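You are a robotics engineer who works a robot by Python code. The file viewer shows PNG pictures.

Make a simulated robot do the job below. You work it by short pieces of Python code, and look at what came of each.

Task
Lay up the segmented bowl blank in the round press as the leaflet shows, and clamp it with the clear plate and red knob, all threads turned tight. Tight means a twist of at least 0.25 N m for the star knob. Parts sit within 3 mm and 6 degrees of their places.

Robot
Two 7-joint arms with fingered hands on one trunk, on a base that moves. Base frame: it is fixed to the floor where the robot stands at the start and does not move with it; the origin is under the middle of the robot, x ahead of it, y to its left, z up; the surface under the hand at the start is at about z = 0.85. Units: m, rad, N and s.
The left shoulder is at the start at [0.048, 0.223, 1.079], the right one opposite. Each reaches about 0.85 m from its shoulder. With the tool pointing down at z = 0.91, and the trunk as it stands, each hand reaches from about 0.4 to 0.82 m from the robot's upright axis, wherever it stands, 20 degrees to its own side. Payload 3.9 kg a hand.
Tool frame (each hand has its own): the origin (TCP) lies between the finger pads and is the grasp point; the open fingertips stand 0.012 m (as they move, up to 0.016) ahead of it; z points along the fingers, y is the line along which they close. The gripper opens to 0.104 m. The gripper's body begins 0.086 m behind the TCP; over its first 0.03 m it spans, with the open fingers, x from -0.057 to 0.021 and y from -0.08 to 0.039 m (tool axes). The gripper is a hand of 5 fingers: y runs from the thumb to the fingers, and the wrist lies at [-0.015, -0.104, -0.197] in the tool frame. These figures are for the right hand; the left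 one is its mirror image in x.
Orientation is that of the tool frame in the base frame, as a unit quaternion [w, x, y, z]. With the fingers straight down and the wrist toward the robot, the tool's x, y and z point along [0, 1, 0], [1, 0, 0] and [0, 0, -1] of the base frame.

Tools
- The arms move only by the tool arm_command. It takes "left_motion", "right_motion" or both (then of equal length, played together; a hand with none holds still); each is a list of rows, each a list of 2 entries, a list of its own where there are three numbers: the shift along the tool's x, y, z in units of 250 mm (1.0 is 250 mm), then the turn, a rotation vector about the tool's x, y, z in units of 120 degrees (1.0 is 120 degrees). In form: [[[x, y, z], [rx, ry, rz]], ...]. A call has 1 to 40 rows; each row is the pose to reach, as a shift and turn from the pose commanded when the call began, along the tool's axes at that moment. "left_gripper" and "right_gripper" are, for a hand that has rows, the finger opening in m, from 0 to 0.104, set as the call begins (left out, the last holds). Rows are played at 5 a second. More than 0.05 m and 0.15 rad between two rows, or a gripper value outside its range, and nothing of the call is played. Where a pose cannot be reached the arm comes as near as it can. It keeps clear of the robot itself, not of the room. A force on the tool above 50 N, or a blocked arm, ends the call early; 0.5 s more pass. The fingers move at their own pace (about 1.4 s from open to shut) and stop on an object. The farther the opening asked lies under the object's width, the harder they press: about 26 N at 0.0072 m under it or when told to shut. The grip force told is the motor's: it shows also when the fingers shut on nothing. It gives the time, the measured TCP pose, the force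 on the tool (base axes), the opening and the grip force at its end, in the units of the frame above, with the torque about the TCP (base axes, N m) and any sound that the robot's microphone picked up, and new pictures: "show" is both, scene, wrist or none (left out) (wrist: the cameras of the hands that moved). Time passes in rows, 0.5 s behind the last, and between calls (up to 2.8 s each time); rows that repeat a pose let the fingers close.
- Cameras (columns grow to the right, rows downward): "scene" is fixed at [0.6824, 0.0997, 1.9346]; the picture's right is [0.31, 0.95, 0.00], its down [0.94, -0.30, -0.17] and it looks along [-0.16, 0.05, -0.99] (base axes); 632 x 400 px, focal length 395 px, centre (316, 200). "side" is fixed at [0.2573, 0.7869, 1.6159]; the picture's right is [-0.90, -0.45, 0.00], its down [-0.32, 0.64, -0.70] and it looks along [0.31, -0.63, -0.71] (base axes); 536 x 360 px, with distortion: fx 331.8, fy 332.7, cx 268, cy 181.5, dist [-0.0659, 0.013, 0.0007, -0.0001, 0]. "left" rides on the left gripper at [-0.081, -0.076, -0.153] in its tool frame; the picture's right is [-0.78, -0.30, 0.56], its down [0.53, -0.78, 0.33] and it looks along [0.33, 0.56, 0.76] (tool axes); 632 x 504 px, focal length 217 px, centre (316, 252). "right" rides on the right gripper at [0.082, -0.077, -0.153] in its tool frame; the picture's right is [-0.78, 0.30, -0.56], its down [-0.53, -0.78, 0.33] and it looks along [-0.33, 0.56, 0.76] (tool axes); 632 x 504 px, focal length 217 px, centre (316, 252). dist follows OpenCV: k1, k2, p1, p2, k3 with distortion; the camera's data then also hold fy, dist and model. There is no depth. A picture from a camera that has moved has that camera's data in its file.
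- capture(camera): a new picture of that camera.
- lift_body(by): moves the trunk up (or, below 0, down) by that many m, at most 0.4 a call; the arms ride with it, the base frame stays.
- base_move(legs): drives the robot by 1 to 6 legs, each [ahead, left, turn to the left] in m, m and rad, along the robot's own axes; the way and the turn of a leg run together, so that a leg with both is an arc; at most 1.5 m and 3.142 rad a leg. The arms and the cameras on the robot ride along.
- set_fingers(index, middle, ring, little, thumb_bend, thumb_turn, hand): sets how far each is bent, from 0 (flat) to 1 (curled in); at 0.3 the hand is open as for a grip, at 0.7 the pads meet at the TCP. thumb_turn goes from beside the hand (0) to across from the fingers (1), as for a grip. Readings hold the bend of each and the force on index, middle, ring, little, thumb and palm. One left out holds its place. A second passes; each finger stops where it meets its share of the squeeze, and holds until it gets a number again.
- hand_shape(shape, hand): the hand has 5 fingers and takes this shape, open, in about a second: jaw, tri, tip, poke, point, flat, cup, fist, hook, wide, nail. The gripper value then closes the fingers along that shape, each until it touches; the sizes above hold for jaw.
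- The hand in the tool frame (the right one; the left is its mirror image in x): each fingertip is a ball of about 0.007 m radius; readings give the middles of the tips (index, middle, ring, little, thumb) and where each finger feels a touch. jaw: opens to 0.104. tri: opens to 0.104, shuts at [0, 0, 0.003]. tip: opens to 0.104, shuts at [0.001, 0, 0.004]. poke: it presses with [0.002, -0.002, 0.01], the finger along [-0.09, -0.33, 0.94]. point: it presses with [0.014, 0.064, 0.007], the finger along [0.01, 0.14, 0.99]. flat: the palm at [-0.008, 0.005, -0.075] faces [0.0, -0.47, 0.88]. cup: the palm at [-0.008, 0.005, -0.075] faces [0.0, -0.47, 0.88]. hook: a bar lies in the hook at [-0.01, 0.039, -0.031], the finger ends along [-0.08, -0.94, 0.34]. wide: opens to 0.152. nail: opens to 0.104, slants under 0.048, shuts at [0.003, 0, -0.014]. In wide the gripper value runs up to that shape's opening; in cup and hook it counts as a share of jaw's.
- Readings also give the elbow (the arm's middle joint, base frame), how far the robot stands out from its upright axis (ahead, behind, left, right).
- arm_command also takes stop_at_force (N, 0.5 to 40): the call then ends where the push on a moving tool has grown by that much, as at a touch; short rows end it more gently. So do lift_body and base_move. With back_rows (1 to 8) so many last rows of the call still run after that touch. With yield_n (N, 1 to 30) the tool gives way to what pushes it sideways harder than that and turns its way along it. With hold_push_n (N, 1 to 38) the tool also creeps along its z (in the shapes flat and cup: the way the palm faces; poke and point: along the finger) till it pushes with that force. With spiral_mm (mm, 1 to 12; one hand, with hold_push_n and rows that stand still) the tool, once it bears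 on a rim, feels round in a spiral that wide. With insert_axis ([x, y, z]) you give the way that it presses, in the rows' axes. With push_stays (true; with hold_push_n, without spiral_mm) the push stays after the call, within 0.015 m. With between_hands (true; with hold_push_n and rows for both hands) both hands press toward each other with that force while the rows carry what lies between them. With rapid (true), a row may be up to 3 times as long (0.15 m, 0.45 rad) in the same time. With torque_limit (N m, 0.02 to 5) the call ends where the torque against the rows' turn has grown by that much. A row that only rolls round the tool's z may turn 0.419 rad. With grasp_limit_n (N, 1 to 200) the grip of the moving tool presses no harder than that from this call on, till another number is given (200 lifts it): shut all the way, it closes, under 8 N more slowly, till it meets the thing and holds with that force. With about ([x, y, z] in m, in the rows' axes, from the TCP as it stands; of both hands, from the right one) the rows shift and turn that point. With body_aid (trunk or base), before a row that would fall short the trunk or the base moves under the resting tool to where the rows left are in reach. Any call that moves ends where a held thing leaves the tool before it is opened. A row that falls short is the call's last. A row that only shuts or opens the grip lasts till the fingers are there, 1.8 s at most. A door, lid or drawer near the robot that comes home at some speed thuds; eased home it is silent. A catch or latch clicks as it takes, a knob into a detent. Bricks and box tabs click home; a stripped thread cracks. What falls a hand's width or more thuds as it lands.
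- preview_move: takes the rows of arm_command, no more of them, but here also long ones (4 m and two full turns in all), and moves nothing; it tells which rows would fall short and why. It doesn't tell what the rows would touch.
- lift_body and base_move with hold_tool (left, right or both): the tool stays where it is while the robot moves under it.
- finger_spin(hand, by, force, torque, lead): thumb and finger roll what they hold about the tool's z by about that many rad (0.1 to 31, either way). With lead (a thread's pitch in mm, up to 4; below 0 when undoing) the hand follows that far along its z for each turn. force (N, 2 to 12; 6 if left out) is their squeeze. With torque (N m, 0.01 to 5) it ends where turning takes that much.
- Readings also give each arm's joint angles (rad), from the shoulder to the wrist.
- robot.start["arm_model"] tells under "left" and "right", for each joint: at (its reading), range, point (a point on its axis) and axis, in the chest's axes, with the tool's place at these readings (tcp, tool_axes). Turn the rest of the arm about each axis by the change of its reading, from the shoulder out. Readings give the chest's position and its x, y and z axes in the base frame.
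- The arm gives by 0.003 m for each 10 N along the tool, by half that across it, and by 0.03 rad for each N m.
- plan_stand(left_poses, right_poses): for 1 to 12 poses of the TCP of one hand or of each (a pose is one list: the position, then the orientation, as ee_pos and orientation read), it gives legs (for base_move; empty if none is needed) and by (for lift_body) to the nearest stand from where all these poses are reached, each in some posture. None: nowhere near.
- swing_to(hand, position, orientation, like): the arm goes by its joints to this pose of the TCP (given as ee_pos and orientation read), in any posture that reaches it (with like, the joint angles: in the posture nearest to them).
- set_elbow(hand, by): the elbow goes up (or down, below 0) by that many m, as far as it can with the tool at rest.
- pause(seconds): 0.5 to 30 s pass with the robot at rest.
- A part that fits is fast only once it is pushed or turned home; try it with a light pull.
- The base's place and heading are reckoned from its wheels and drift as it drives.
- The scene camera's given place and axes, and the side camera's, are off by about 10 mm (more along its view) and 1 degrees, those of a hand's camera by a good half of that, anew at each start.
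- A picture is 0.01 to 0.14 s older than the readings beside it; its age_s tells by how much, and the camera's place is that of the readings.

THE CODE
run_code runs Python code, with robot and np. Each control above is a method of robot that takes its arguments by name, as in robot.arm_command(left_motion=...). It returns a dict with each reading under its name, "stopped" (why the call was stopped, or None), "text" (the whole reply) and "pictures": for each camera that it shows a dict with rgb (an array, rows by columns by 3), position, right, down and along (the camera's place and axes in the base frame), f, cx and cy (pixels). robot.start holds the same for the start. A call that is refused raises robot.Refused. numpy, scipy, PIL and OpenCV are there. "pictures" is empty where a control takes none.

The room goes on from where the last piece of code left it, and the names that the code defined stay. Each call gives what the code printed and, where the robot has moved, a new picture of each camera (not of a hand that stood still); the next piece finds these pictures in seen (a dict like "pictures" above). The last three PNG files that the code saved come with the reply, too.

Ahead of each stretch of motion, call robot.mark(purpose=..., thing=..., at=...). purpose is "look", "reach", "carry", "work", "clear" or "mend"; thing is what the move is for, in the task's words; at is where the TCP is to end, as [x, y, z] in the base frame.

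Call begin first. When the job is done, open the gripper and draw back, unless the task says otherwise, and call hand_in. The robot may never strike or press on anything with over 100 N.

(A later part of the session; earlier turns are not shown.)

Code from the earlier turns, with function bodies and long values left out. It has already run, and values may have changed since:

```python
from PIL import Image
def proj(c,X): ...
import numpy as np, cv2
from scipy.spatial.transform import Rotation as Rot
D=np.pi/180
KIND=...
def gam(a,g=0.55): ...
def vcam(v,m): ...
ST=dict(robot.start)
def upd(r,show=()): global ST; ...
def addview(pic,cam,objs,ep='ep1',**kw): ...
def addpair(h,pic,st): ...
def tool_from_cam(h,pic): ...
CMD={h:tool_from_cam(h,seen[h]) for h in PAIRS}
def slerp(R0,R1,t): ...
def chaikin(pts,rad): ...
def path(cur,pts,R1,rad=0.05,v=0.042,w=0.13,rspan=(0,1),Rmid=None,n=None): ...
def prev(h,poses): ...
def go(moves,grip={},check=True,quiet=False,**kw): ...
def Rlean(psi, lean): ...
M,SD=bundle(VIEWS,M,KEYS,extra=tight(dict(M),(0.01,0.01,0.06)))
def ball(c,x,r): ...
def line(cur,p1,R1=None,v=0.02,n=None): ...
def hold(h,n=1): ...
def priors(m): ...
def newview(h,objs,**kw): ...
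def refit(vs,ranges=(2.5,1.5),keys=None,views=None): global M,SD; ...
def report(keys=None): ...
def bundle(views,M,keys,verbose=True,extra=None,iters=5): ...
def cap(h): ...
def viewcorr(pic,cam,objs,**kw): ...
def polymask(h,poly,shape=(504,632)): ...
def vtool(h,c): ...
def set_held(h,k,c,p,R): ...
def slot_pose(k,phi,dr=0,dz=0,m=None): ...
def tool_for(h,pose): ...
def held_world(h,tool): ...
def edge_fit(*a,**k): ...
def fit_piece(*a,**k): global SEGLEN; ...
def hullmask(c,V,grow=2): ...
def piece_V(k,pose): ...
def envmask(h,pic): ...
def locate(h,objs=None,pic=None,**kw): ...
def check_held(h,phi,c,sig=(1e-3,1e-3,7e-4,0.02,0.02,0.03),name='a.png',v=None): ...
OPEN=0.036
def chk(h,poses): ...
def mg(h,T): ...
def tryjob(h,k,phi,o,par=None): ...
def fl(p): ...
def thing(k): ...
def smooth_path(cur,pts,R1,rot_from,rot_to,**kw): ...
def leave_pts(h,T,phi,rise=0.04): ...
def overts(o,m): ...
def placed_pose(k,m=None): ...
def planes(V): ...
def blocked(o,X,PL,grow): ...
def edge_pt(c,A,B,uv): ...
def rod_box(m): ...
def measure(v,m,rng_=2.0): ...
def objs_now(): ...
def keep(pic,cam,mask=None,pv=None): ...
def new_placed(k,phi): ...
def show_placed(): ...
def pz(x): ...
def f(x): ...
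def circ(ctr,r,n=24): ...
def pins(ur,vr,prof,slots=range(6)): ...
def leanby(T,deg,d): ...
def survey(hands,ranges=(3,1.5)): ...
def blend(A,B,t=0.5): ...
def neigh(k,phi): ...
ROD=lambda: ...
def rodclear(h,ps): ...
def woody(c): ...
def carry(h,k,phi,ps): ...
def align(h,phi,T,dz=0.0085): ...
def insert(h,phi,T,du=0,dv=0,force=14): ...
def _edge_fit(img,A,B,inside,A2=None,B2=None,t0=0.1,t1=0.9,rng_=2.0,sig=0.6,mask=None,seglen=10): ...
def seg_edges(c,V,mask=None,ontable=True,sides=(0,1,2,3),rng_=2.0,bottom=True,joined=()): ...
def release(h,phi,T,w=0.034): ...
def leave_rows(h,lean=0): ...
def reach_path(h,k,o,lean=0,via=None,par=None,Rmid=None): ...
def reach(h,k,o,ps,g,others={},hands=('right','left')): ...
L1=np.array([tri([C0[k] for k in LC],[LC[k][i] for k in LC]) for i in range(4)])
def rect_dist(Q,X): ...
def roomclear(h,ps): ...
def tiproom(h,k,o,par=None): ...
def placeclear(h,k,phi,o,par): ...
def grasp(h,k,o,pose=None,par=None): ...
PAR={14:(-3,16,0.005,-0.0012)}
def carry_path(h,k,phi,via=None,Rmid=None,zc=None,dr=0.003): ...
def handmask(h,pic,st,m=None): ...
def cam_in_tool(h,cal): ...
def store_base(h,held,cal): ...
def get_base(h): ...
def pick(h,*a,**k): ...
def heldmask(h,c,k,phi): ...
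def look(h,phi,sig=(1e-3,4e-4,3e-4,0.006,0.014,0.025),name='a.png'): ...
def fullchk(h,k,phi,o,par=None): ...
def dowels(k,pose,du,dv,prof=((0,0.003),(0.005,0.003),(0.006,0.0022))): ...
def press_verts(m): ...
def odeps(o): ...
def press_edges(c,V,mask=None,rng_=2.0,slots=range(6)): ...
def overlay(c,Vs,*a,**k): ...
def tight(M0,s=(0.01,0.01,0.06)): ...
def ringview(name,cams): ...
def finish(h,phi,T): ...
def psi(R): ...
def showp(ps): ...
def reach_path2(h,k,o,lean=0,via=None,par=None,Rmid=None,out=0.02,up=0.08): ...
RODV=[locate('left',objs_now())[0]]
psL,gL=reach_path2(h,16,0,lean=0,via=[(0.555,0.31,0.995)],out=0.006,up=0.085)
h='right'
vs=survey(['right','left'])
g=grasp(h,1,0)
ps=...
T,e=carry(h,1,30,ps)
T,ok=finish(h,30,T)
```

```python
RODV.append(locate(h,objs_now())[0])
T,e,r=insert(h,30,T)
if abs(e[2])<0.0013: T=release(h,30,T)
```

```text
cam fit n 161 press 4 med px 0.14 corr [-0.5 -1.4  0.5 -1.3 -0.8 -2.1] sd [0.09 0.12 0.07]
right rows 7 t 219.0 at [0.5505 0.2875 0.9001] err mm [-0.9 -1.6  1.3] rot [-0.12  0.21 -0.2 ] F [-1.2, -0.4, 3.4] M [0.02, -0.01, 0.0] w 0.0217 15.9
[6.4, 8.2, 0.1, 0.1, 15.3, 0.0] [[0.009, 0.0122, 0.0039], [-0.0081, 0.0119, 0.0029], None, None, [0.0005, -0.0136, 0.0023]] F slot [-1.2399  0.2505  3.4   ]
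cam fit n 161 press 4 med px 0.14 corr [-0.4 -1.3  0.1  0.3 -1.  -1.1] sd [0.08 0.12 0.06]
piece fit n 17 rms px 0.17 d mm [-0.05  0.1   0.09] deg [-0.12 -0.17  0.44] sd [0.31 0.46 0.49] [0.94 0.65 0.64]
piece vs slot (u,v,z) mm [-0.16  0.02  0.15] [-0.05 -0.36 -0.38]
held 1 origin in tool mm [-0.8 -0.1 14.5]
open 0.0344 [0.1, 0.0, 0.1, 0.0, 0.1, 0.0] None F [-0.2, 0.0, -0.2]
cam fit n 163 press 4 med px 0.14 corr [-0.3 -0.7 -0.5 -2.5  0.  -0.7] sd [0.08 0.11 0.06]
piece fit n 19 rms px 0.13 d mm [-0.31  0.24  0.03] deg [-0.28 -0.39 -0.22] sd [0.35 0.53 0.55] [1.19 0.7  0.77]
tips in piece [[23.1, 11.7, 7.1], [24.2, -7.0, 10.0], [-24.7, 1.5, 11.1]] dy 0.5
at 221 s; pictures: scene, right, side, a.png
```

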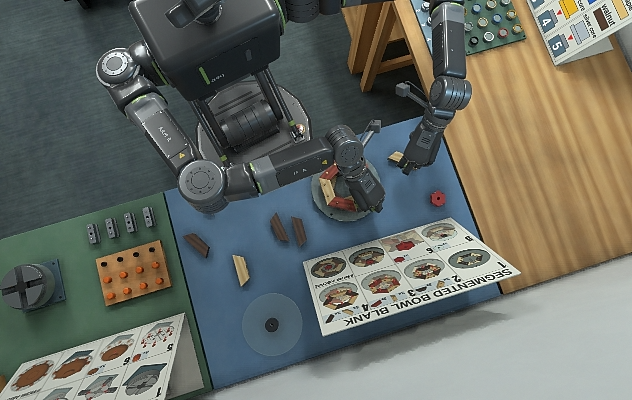

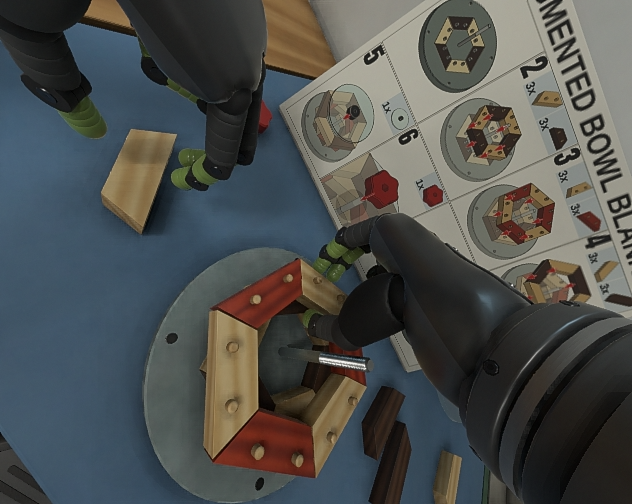

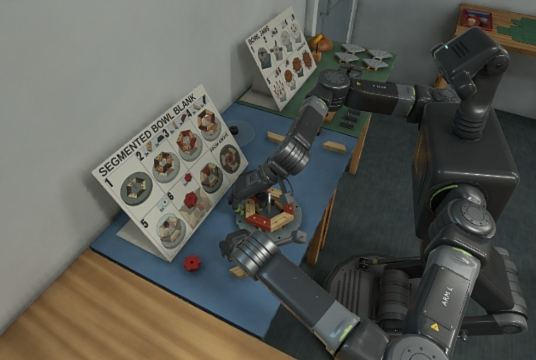

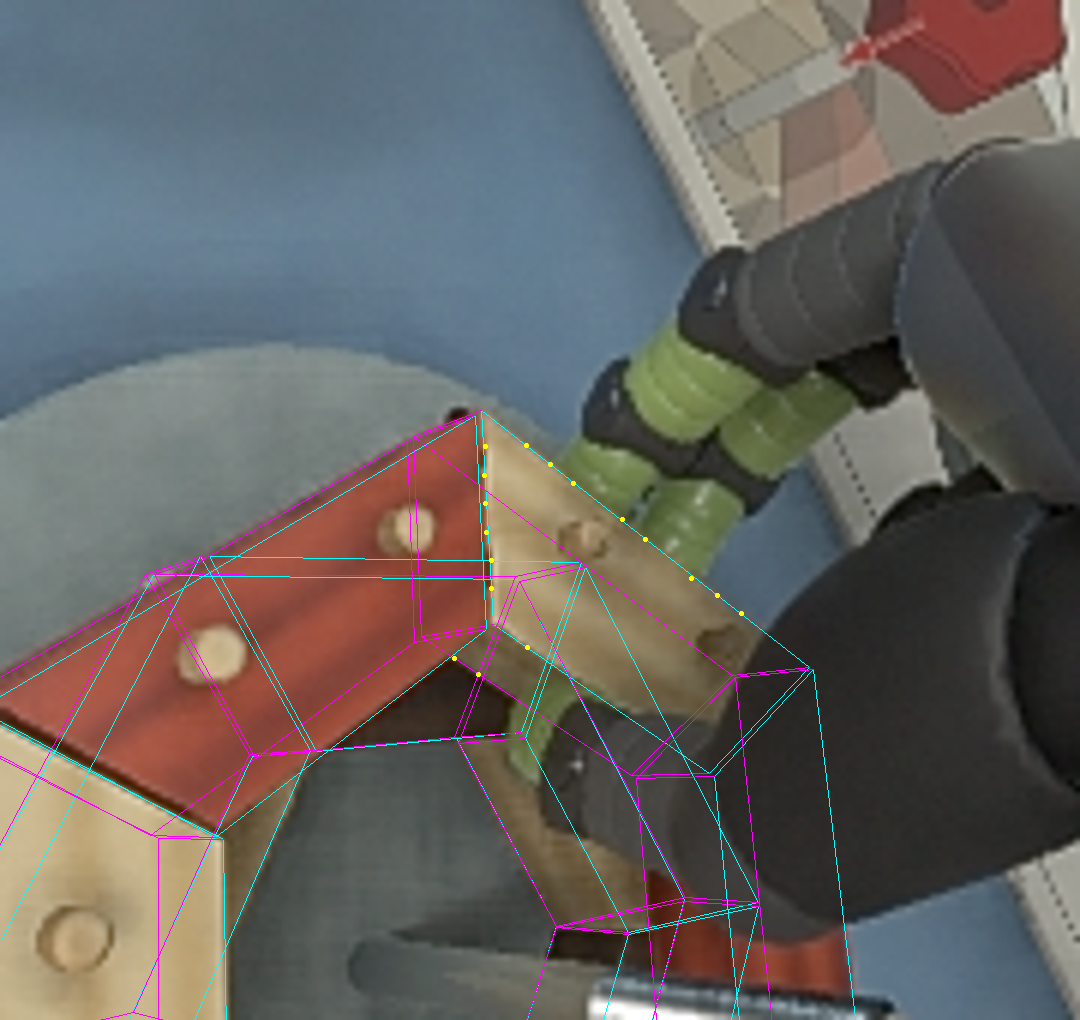

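```python
RODV.append(locate(h,objs_now())[0])
print(L1)
def rectify(c,W=1400):
    A=np.array(L1) if not isinstance(L1,dict) else None
    return A
```

```text
cam fit n 168 press 4 med px 0.14 corr [-0.3 -0.6 -0.5 -2.3  0.1 -0.6] sd [0.08 0.11 0.06]
[[0.8193 0.5059 1.1145]
 [0.8164 0.0867 1.1139]
 [0.6654 0.0879 0.8555]
 [0.6671 0.5074 0.8575]]
at 221 s; pictures: none, as the robot has not moved
```

```python
def rectify(c,W=1400,H=1000):
    s,t=np.meshgrid(np.linspace(0,1,W),np.linspace(0,1,H)); X=L1[0]+s[...,None]*(L1[1]-L1[0])+t[...,None]*(L1[3]-L1[0])
    U=proj(c,X).astype(np.float32)-0.5
    return cv2.remap(gam(c['rgb'],0.7),U[...,0],U[...,1],cv2.INTER_CUBIC)
Image.fromarray(rectify(RODV[0])).save('a.png'); Image.fromarray(rectify(RODV[-1])).save('b.png')
```

```text
at 221 s; pictures: a.png, b.png
```

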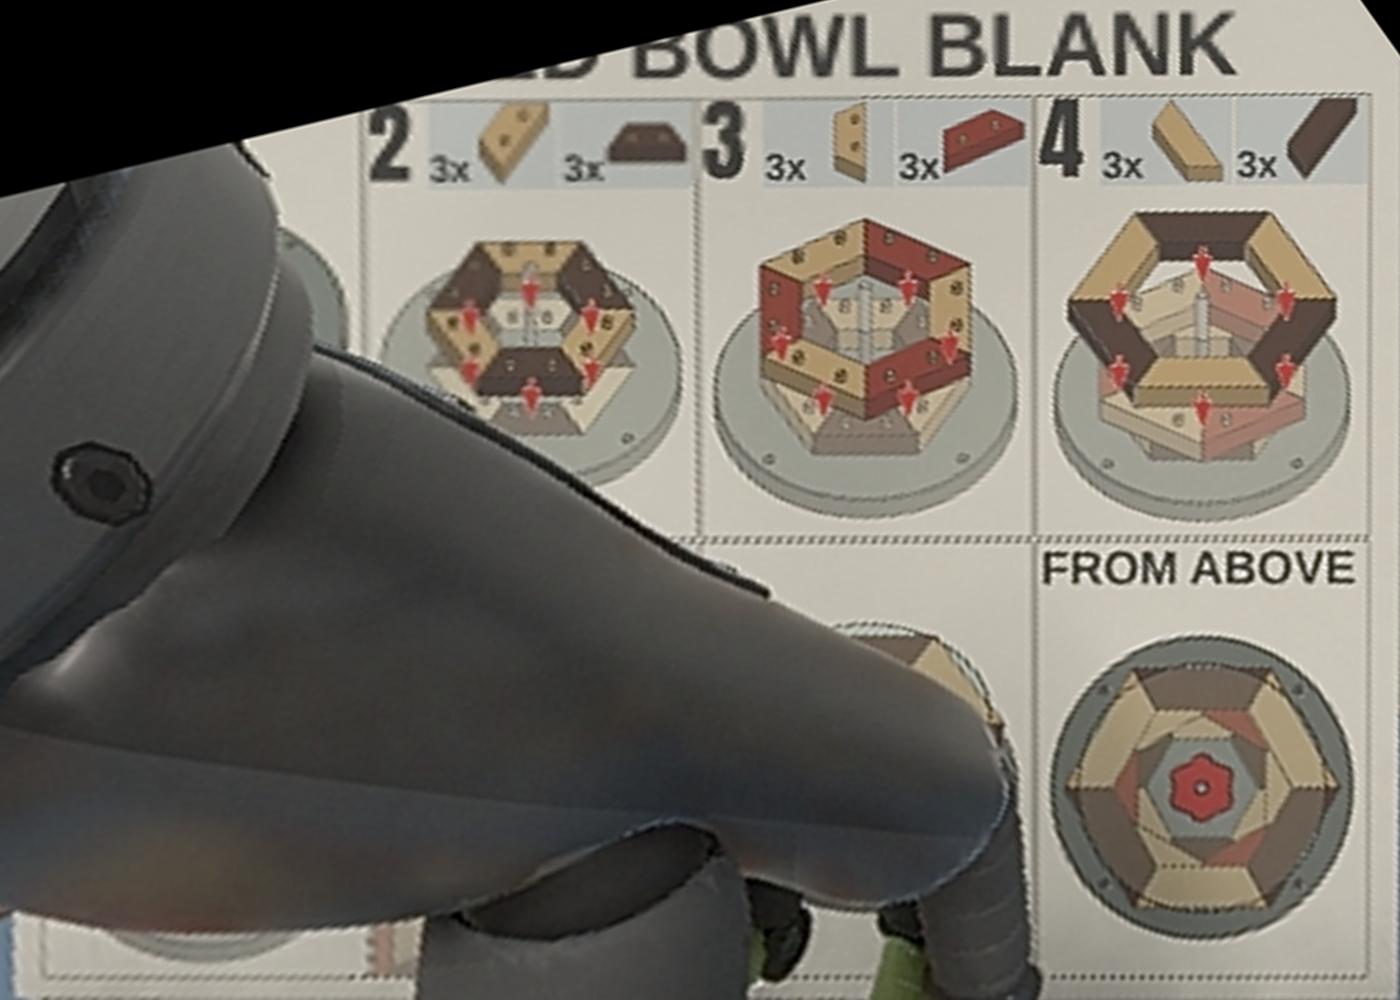

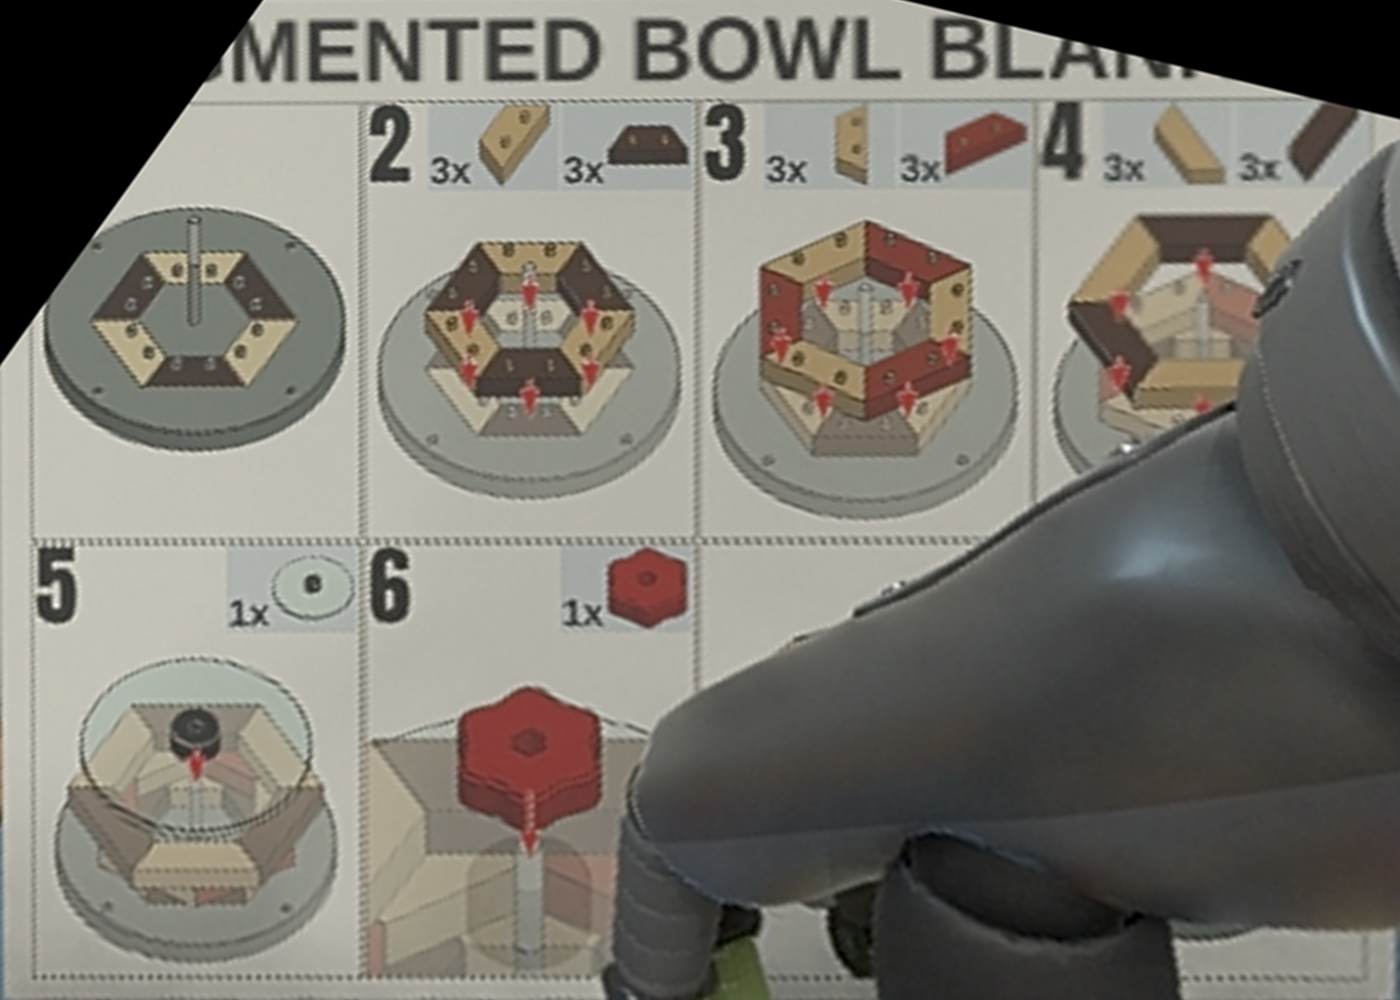

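```python
_slot_pose=slot_pose
def slot_pose(k,phi,dr=0,dz=0,m=None):
    return _slot_pose(k,phi,dr,dz+(0.0005 if KIND[k][0]=='L' else 0),m)
h='right'
for par in [(0,0,0),(2,0,0.002),(3,0,0.0)]:
    print(par,[ (k,phi,placeclear(hh,k,phi,o,par)) for hh,k,phi,o in [('left',16,300,0),('left',9,120,1),('left',10,0,0),('right',6,240,1),('right',12,180,1),('right',2,60,0)]])
ps,g=reach_path2(h,6,1,lean=0,via=[(0.56,0.21,0.995)],out=0.006,up=0.085)
print(len(ps),rodclear(h,ps),roomclear(h,ps),prev(h,ps),tiproom(h,6,1)); showp(ps)
```

```text
(0, 0, 0) [(16, 300, 14), (9, 120, 12), (10, 0, 14), (6, 240, 12), (12, 180, 12), (2, 60, 14)]
(2, 0, 0.002) [(16, 300, 11), (9, 120, 14), (10, 0, 11), (6, 240, 14), (12, 180, 14), (2, 60, 11)]
(3, 0, 0.0) [(16, 300, 11), (9, 120, 14), (10, 0, 11), (6, 240, 14), (12, 180, 14), (2, 60, 11)]
20 [7, 7, 10, 20, 30, 50, 70, 90, 116, 138, 164, 193, 224, 255, 290, 329, 368, 374, 373, 373] [ 90. 144. 250.] every row is in reach (np.float64(42.7), 2)
[([0.552, 0.289, 0.903], 31), ([0.552, 0.289, 0.91], 31), ([0.553, 0.29, 0.92], 31), ([0.555, 0.291, 0.951], 31), ([0.557, 0.277, 0.985], 33), ([0.559, 0.236, 0.992], 39), ([0.559, 0.196, 0.992], 46), ([0.557, 0.159, 0.988], 54), ([0.555, 0.124, 0.983], 61), ([0.552, 0.092, 0.979], 68), ([0.55, 0.059, 0.974], 75), ([0.548, 0.027, 0.97], 83), ([0.546, -0.006, 0.965], 90), ([0.544, -0.04, 0.96], 97), ([0.542, -0.077, 0.955], 105), ([0.539, -0.117, 0.95], 112), ([0.537, -0.156, 0.938], 118), ([0.536, -0.162, 0.908], 120), ([0.536, -0.162, 0.898], 120), ([0.536, -0.162, 0.893], 120)]
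at 221 s; pictures: scene, side
```

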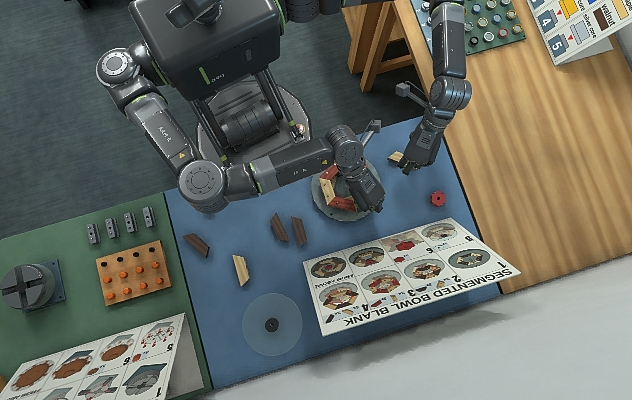

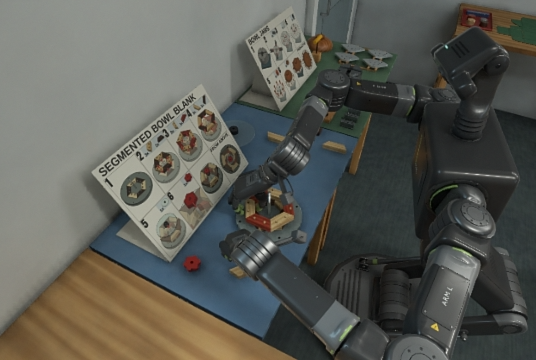

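```python
robot.mark(purpose='reach',thing=thing(6),at=fl(g[0]))
r=go({h:ps},{h:OPEN})
vs=survey(['left','right'])
h='left'; T=vtool(h,vcam(vs[0],M)); g=grasp(h,16,0)
print('to go',((g[0]-T[0])*1e3).round(1),(Rot.from_matrix(g[1]@T[1].T).as_rotvec()/D).round(2))
robot.mark(purpose='reach',thing=thing(16),at=fl(g[0]))
pick(h,16,0,T)
for via in ([(0.56,0.33,0.995),(0.575,0.24,0.995)],):
    ps=carry_path(h,16,300,zc=0.965,via=via)
    print(len(ps),rodclear(h,ps),roomclear(h,ps),prev(h,ps)); showp(ps)
```

```text
right rows 20 t 225.1 at [ 0.5344 -0.1621  0.8947] err mm [-1.8 -0.3  2. ] rot [ 0.18  0.02 -0.15] F [-0.4, 0.2, 0.1] M [0.0, 0.02, -0.04] w 0.0365 0.0
n 5231 median px 0.094 rms 0.203
placed #8 at 240: u 0.0 v 0.1 z 0.3 mm yaw 1.6 deg sd [0.1 0.1 0.1]
placed #11 at 180: u -0.2 v 0.5 z 0.1 mm yaw 1.5 deg sd [0.1 0.1 0.1]
placed #3 at 0: u -0.1 v -0.2 z 0.2 mm yaw 0.3 deg sd [0.1 0.1 0.1]
placed #14 at 60: u 0.2 v 0.3 z 0.2 mm yaw 0.2 deg sd [0.1 0.1 0.1]
placed #17 at 300: u -0.0 v 0.1 z -0.1 mm yaw -0.4 deg sd [0.1 0.2 0.1]
placed #5 at 120: u 0.4 v -0.1 z 0.3 mm yaw 1.1 deg sd [0.1 0.2 0.1]
placed #13 at 210: u 0.1 v -0.0 z 0.9 mm yaw 1.1 deg sd [0.1 0.2 0.1]
placed #15 at 270: u 0.5 v 0.3 z 0.7 mm yaw 0.3 deg sd [0.1 0.2 0.1]
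placed #18 at 90: u 0.1 v 0.9 z 0.5 mm yaw -0.6 deg sd [0.1 0.2 0.2]
placed #4 at 150: u -0.2 v 0.1 z 0.9 mm yaw 0.3 deg sd [0.1 0.1 0.1]
placed #7 at 330: u -0.3 v -0.0 z 0.6 mm yaw -0.4 deg sd [0.2 0.2 0.2]
placed #1 at 30: u -0.7 v 0.6 z 0.6 mm yaw -0.2 deg sd [0.2 0.3 0.2]
to go [  0.5   0.7 -30.6] [-0.42  0.15  0.19]
left rows 6 t 226.8 at [0.4808 0.4384 0.8636] err mm [-0.6  1.5 -0.1] rot [ 0.01  0.02 -0.27] F [0.5, -0.9, -0.1] M [-0.01, 0.01, 0.03] w 0.0344 0.1
cam fit n 120 press 6 med px 0.13 corr [-0.8 -1.5 -0.3 -0.3  1.8 -1.3] sd [0.15 0.11 0.14]
grasp error mm (tool) [ 0.2 -0.3 -0.8]
  >> left_mean force: [0.16, -0.13, -0.05]
  >> right_mean force: [0.07, -0.22, 0.03]
w 0.0198 [8.5, 7.0, 0.0, 0.0, 15.5, 0.0] [[-0.009, 0.0113, 0.0032], [0.009, 0.0116, 0.0043], None, None, [-0.0009, -0.0143, 0.0024]] F [0.16, -0.13, -0.05]
cam fit n 110 press 6 med px 0.12 corr [-0.6 -1.3  0.1 -0.5  1.9 -1.1] sd [0.18 0.12 0.17]
piece fit n 29 rms px 0.12 d mm [-0.36  0.06  0.03] deg [ 0.13 -0.46 -0.93] sd [0.13 0.15 0.19] [0.37 0.42 0.32]
held 16 origin in tool mm [-0.2 -0.9 14. ]
15 [135, 136, 133, 108, 74, 48, 36, 37, 51, 61, 38, 28, 26, 24, 24] [102. 416. 278.] every row is in reach
[([0.481, 0.437, 0.874], -39), ([0.481, 0.437, 0.906], -40), ([0.484, 0.433, 0.947], -42), ([0.503, 0.408, 0.973], -44), ([0.527, 0.375, 0.982], -46), ([0.549, 0.341, 0.991], -49), ([0.564, 0.302, 0.995], -52), ([0.57, 0.261, 0.994], -55), ([0.569, 0.22, 0.989], -57), ([0.558, 0.183, 0.975], -59), ([0.544, 0.194, 0.952], -59), ([0.541, 0.2, 0.945], -59), ([0.54, 0.202, 0.939], -59), ([0.539, 0.203, 0.934], -59), ([0.539, 0.203, 0.933], -59)]
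at 228 s; pictures: scene, right, left, side, c.png, b.png
```

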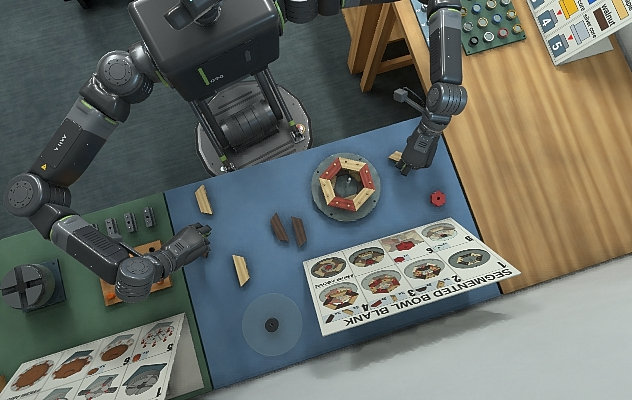

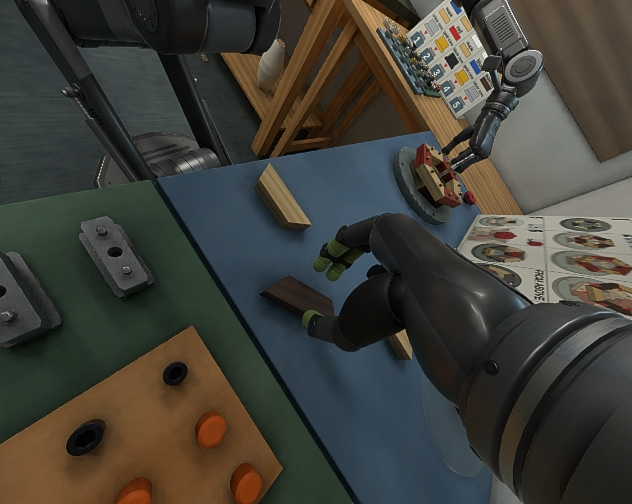

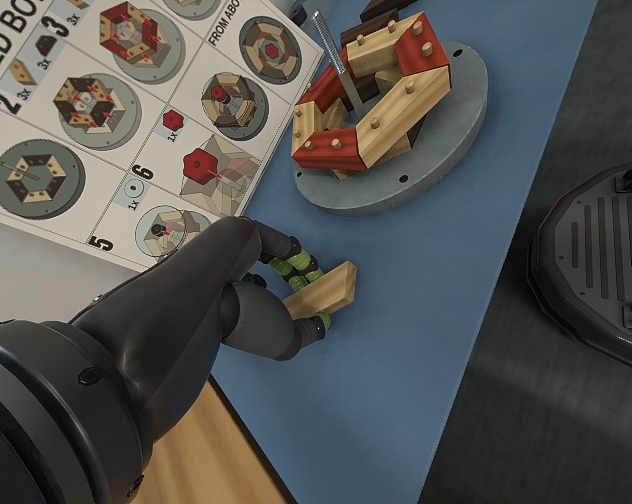

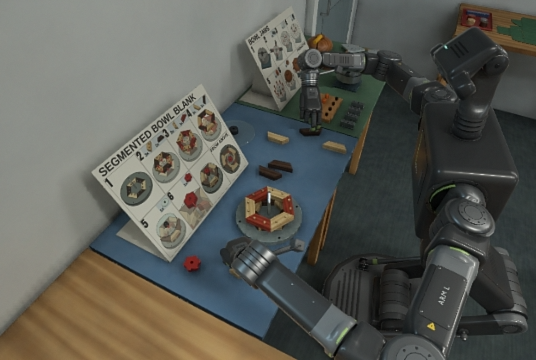

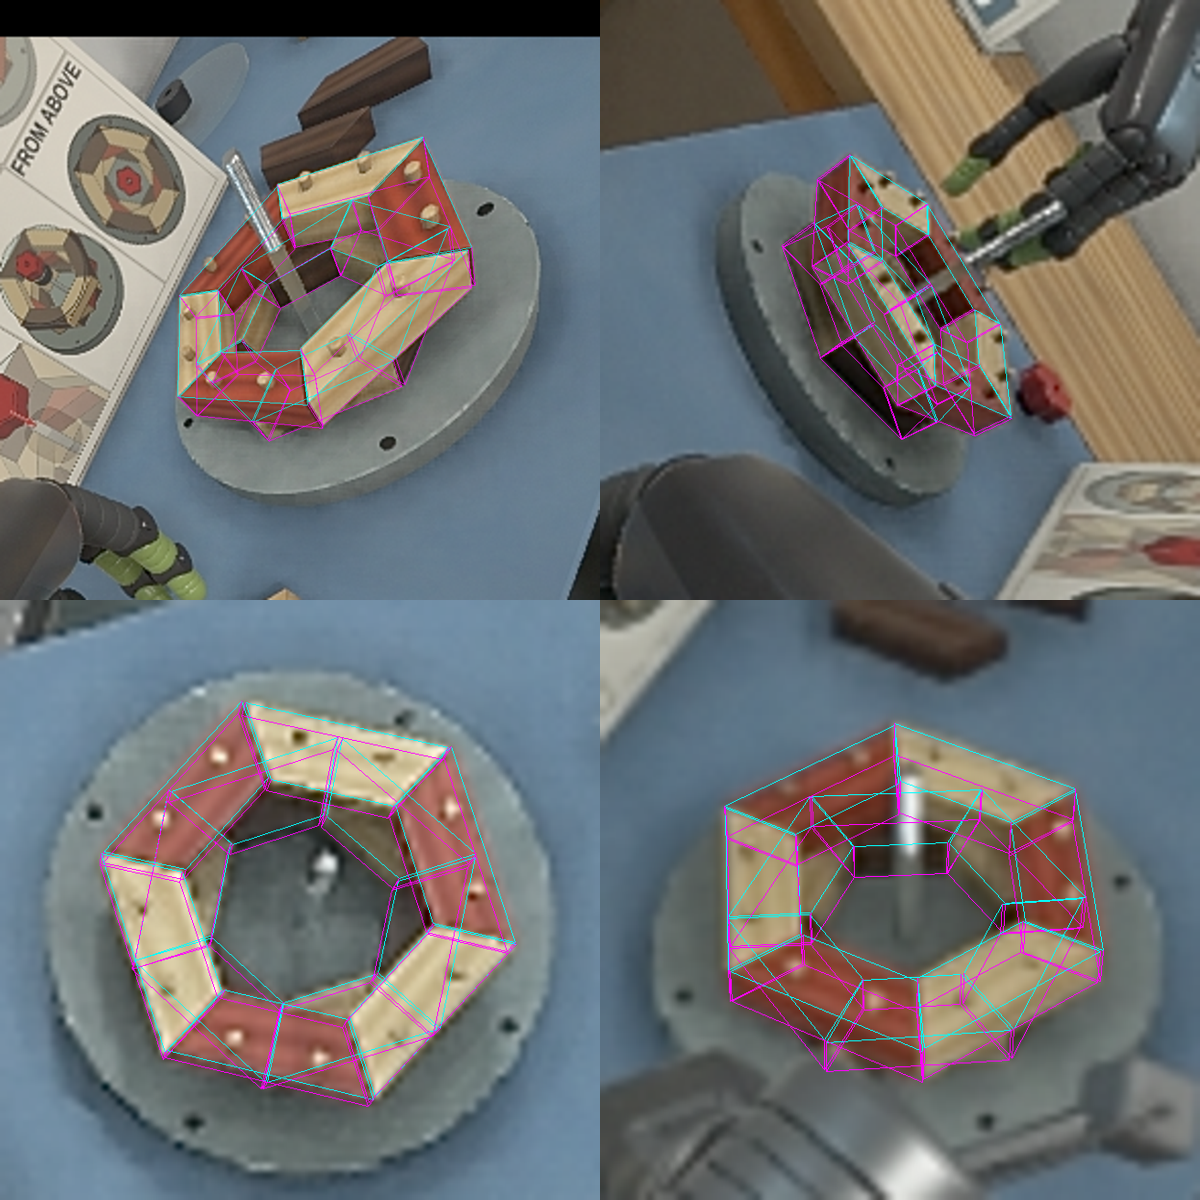

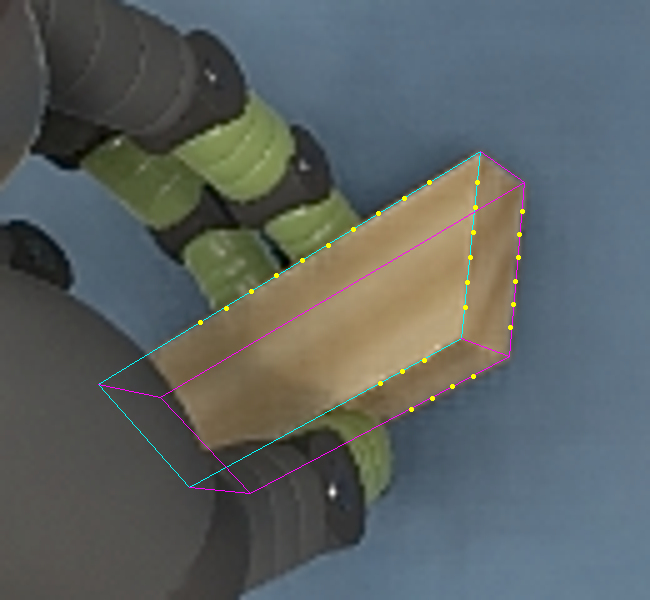

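```python
def carry_path(h,k,phi,via=None,Rmid=None,zc=None,dr=0.003,far=0.02,hi=0.055):
    dz=0.021 if neigh(k,phi) else 0.015
    pA,RA=tool_for(h,slot_pose(k,phi,dr,dz)); pB,_=tool_for(h,slot_pose(k,phi,dr+0.003,dz+0.012)); pC,_=tool_for(h,slot_pose(k,phi,far,hi))
    c0=CMD[h]; top=np.r_[c0[0][:2],zc or max(0.93,pC[2]-0.02)]
    ps=smooth_path(c0,[top]+[np.array(x) for x in (via or [])]+[pC,pB],RA,0.035,0.03,rad=0.045,Rmid=Rmid)
    return ps+[(pB*0.55+pA*0.45,RA),(pB*0.15+pA*0.85,RA),(pA,RA)]
ps=carry_path(h,16,300,zc=0.965,via=[(0.56,0.33,0.995),(0.568,0.24,0.995)],far=0.012)
print(len(ps),rodclear(h,ps),roomclear(h,ps)); assert min(rodclear(h,ps))>15
T,e=carry(h,16,300,ps)
assert np.abs(e[:2]-[0.003,0]).max()<0.003
T,ok=finish(h,300,T)
```

```text
15 [135, 136, 134, 115, 83, 56, 37, 34, 36, 39, 34, 28, 26, 24, 24] [102. 432. 284.]
left rows 15 t 232.4 at [0.5386 0.2037 0.9311] err mm [-0.6  0.7 -1.5] rot [ 0.04 -0.03  0.05] F [-0.4, 0.4, 0.1] M [0.01, -0.01, 0.0] w 0.0195 15.4
cam fit n 179 press 2 med px 0.17 corr [-0.5 -0.8 -0.3  0.9 -1.8  2. ] sd [0.12 0.1  0.05]
piece fit n 24 rms px 0.25 d mm [ 0.09 -0.02 -0.13] deg [ 0.19 -0.28 -1.02] sd [0.16 0.18 0.27] [0.33 0.46 0.27]
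piece vs slot (u,v,z) mm [ 3.08 -0.01 14.38] [ 0.36 -0.32 -1.06]
held 16 origin in tool mm [-0.2 -0.8 14.1]
left rows 4 t 233.4 at [0.5371 0.2055 0.9265] err mm [-0.8  0.2  0.2] rot [0.22 0.26 0.03] F [-0.3, -0.2, 0.7] M [0.0, -0.04, -0.01] w 0.0195 16.6
[8.2, 7.3, 0.0, 0.0, 15.3, 0.1] [[-0.0094, 0.0117, 0.0047], [0.008, 0.0114, 0.004], None, None, [-0.0003, -0.0141, 0.0036]]
cam fit n 179 press 2 med px 0.18 corr [-0.4  0.4 -0.2  3.  -1.2  2.3] sd [0.11 0.1  0.05]
piece fit n 25 rms px 0.26 d mm [ 0.03  0.17 -0.06] deg [ 0.03 -0.1  -1.07] sd [0.15 0.18 0.27] [0.33 0.43 0.27]
piece vs slot (u,v,z) mm [ 0.02 -0.05  9.23] [-0.2   0.38 -0.2 ]
held 16 origin in tool mm [-0.  -0.9 14.1]
left rows 7 t 235.1 at [0.5378 0.2052 0.9174] err mm [-0.  -0.   0.9] rot [-0.   -0.17  0.45] F [0.2, 0.8, 2.3] M [-0.01, 0.01, 0.0] w 0.0195 16.0
[8.5, 7.3, 0.0, 0.0, 15.8, 0.0] [[-0.009, 0.0126, 0.0044], [0.0088, 0.0122, 0.0037], None, None, [0.0007, -0.0143, 0.003]] F slot [-0.5942  0.5718  2.3   ]
cam fit n 175 press 2 med px 0.19 corr [ 0.5  0.8  0.3  2.6 -2.8  2.9] sd [0.1  0.09 0.05]
piece fit n 23 rms px 0.22 d mm [ 0.24  0.23 -0.13] deg [ 0.07 -0.23 -0.47] sd [0.28 0.22 0.5 ] [0.77 0.56 0.46]
piece vs slot (u,v,z) mm [ 0.72  0.46 -0.72] [ 0.36 -0.35  0.9 ]
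held 16 origin in tool mm [ 0.  -0.6 14.2]
open 0.034 [0.0, 0.0, 0.0, 0.0, 0.0, 0.1] None F [0.1, -0.2, 0.3]
cam fit n 170 press 2 med px 0.19 corr [ 0.5  1.1  0.4  1.6 -0.7  2.1] sd [0.1  0.09 0.05]
piece fit n 24 rms px 0.23 d mm [ 0.47  0.4  -0.09] deg [ 0.46 -1.19  0.7 ] sd [0.33 0.21 0.57] [0.73 0.62 0.43]
tips in piece [[25.5, -7.9, 8.7], [25.4, 9.3, 7.3], [-24.1, 0.1, 11.0]] dy 0.0
at 237 s; pictures: scene, left, side, a.png
```

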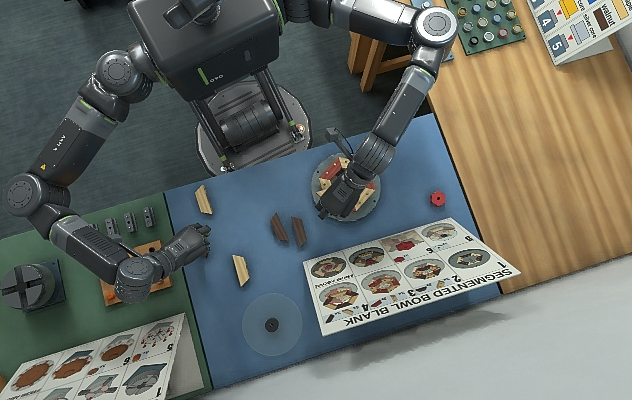

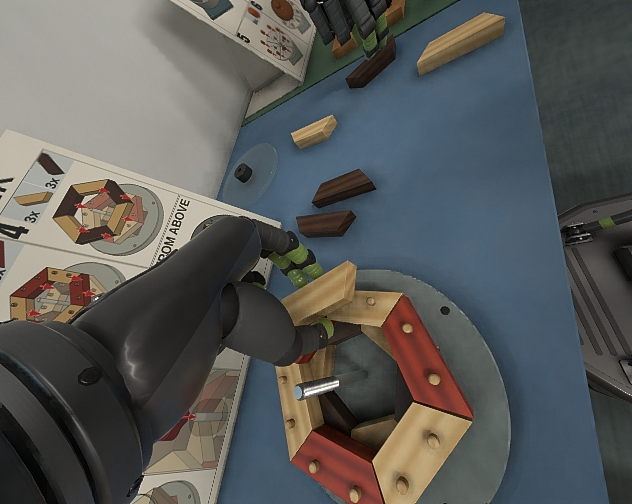

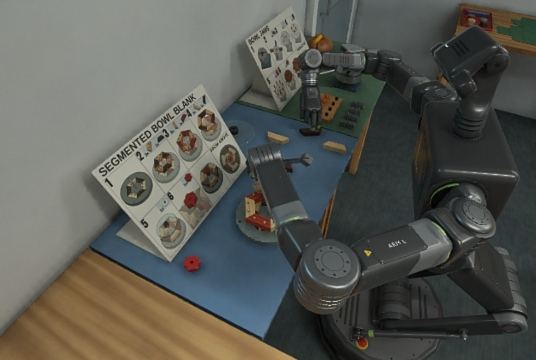

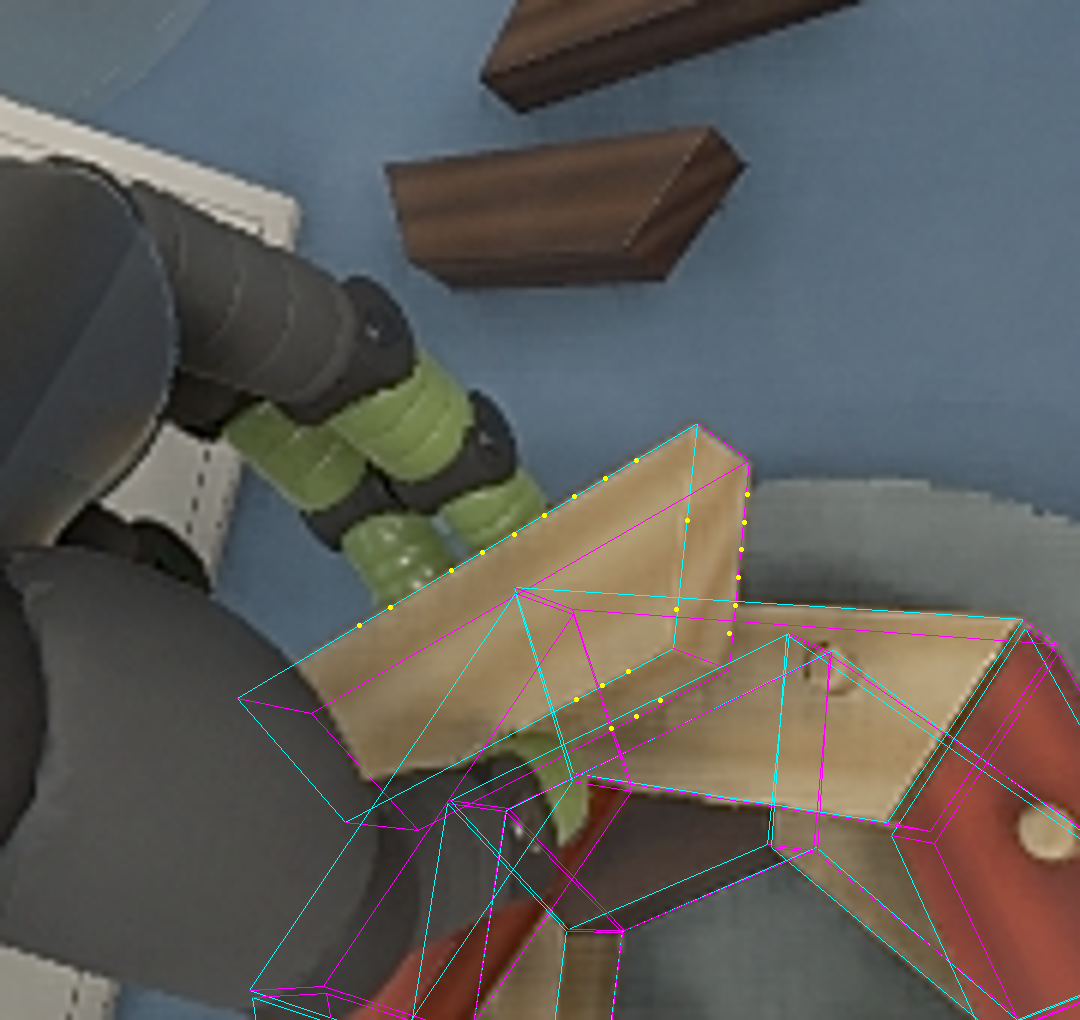

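```python
RODV.append(locate(h,objs_now())[0])
vs=survey(['left'])
print(M[9],M[10])
for par in [(0,0,0),(0,0,0.004),(0,0,-0.004),(0,0,0,0.002),(3,0,0,0.002),(3,0,-0.004,0.001),(3,0,0.004,0.001),(0,0,-0.003,0.0015)]:
    print(par,tiproom(h,9,1,par),placeclear(h,9,120,1,par))
```

```text
cam fit n 176 press 2 med px 0.20 corr [ 0.6  1.2  0.4  1.9 -0.9  2.1] sd [0.1  0.09 0.05]
n 5436 median px 0.095 rms 0.209
placed #8 at 240: u 0.0 v 0.1 z 0.3 mm yaw 1.6 deg sd [0.1 0.1 0.1]
placed #11 at 180: u -0.2 v 0.5 z 0.1 mm yaw 1.5 deg sd [0.1 0.1 0.1]
placed #3 at 0: u -0.1 v -0.2 z 0.2 mm yaw 0.3 deg sd [0.1 0.1 0.1]
placed #14 at 60: u 0.2 v 0.2 z 0.2 mm yaw 0.1 deg sd [0.1 0.1 0.1]
placed #17 at 300: u -0.0 v 0.1 z -0.0 mm yaw -0.2 deg sd [0.1 0.2 0.1]
placed #5 at 120: u 0.2 v 0.0 z 0.2 mm yaw 0.5 deg sd [0.1 0.2 0.1]
placed #13 at 210: u 0.2 v -0.9 z 1.0 mm yaw 1.1 deg sd [0.1 0.1 0.1]
placed #15 at 270: u 0.3 v 0.2 z 0.9 mm yaw 0.6 deg sd [0.1 0.1 0.1]
placed #18 at 90: u 0.4 v 1.3 z 1.0 mm yaw -0.8 deg sd [0.1 0.1 0.1]
placed #4 at 150: u -0.2 v 0.1 z 0.9 mm yaw 0.1 deg sd [0.1 0.1 0.1]
placed #7 at 330: u -0.4 v 0.0 z 0.7 mm yaw -0.5 deg sd [0.2 0.2 0.2]
placed #1 at 30: u -0.5 v 0.3 z 0.8 mm yaw -0.1 deg sd [0.1 0.1 0.1]
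placed #16 at 300: u 0.2 v 0.4 z 0.4 mm yaw 0.8 deg sd [0.4 0.3 0.9]
[0.5613 0.0529 1.7105] [ 0.5831  0.1049 -1.6157]
(0, 0, 0) (np.float64(3.5), 10) 12
(0, 0, 0.004) (np.float64(2.9), 10) 14
(0, 0, -0.004) (np.float64(4.1), 10) 11
(0, 0, 0, 0.002) (np.float64(5.2), 10) 12
(3, 0, 0, 0.002) (np.float64(4.1), 10) 14
(3, 0, -0.004, 0.001) (np.float64(3.9), 10) 13
(3, 0, 0.004, 0.001) (np.float64(2.5), 10) 16
(0, 0, -0.003, 0.0015) (np.float64(5.3), 10) 12
at 237 s; pictures: c.png
```

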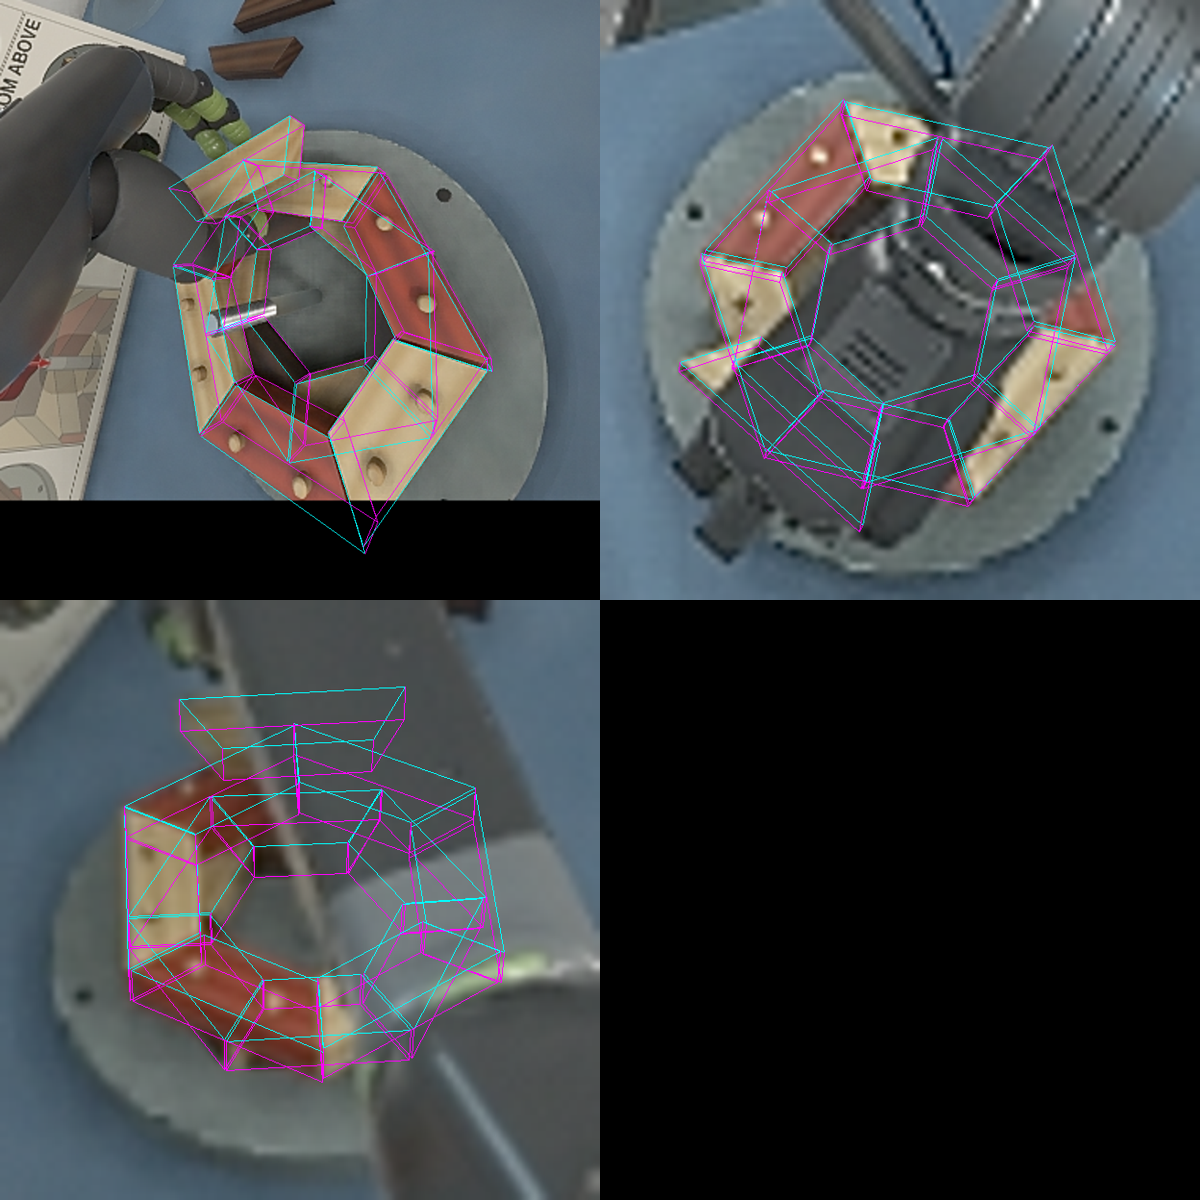

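```python
PAR[9]=(0,0,0,0.0005)
ps,g=reach_path2(h,9,1,lean=0,out=0.03,up=0.06)
print(len(ps),rodclear(h,ps),roomclear(h,ps),prev(h,ps)); showp(ps)
assert min(rodclear(h,ps))>8
T=reach(h,9,1,ps,g,hands=('left','right')); print(tiproom(h,9,1))
```

```text
11 [16, 19, 22, 38, 74, 104, 135, 163, 158, 152, 149] [ 65. 281. 288.] every row is in reach
[([0.538, 0.205, 0.92], -58), ([0.538, 0.205, 0.927], -58), ([0.538, 0.204, 0.936], -58), ([0.542, 0.198, 0.965], -58), ([0.553, 0.164, 0.972], -60), ([0.556, 0.126, 0.963], -67), ([0.559, 0.09, 0.954], -74), ([0.561, 0.056, 0.936], -80), ([0.562, 0.051, 0.908], -82), ([0.562, 0.051, 0.898], -82), ([0.562, 0.051, 0.893], -82)]
left rows 11 t 239.3 at [0.562  0.0521 0.8902] err mm [ 0.4  0.7 -2.5] rot [-0.11 -0.08  0.24] F [-0.1, 0.4, 0.5] M [0.05, -0.02, -0.04] w 0.0351 0.1
n 5582 median px 0.095 rms 0.21
placed #8 at 240: u 0.0 v 0.1 z 0.3 mm yaw 1.6 deg sd [0.1 0.1 0.1]
placed #11 at 180: u -0.2 v 0.5 z 0.1 mm yaw 1.5 deg sd [0.1 0.1 0.1]
placed #3 at 0: u -0.1 v -0.2 z 0.2 mm yaw 0.3 deg sd [0.1 0.1 0.1]
placed #14 at 60: u 0.2 v 0.2 z 0.2 mm yaw 0.1 deg sd [0.1 0.1 0.1]
placed #17 at 300: u -0.0 v 0.1 z -0.0 mm yaw -0.3 deg sd [0.1 0.2 0.1]
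placed #5 at 120: u 0.2 v 0.0 z 0.2 mm yaw 0.5 deg sd [0.1 0.2 0.1]
placed #13 at 210: u 0.2 v -0.9 z 0.9 mm yaw 1.1 deg sd [0.1 0.1 0.1]
placed #15 at 270: u 0.3 v 0.2 z 0.9 mm yaw 0.6 deg sd [0.1 0.1 0.1]
placed #18 at 90: u 0.4 v 1.3 z 1.0 mm yaw -0.8 deg sd [0.1 0.1 0.1]
placed #4 at 150: u -0.2 v 0.1 z 0.9 mm yaw 0.2 deg sd [0.1 0.1 0.1]
placed #7 at 330: u -0.4 v 0.0 z 0.7 mm yaw -0.5 deg sd [0.2 0.2 0.2]
placed #1 at 30: u -0.6 v 0.3 z 0.9 mm yaw -0.1 deg sd [0.1 0.1 0.1]
placed #16 at 300: u 0.2 v 0.4 z 0.8 mm yaw 0.5 deg sd [0.3 0.2 0.2]
to go [ -0.5   0.4 -28.2] [ 0.12  0.14 -0.27]
(np.float64(3.9), 10)
at 239 s; pictures: scene, left, side, c.png
```

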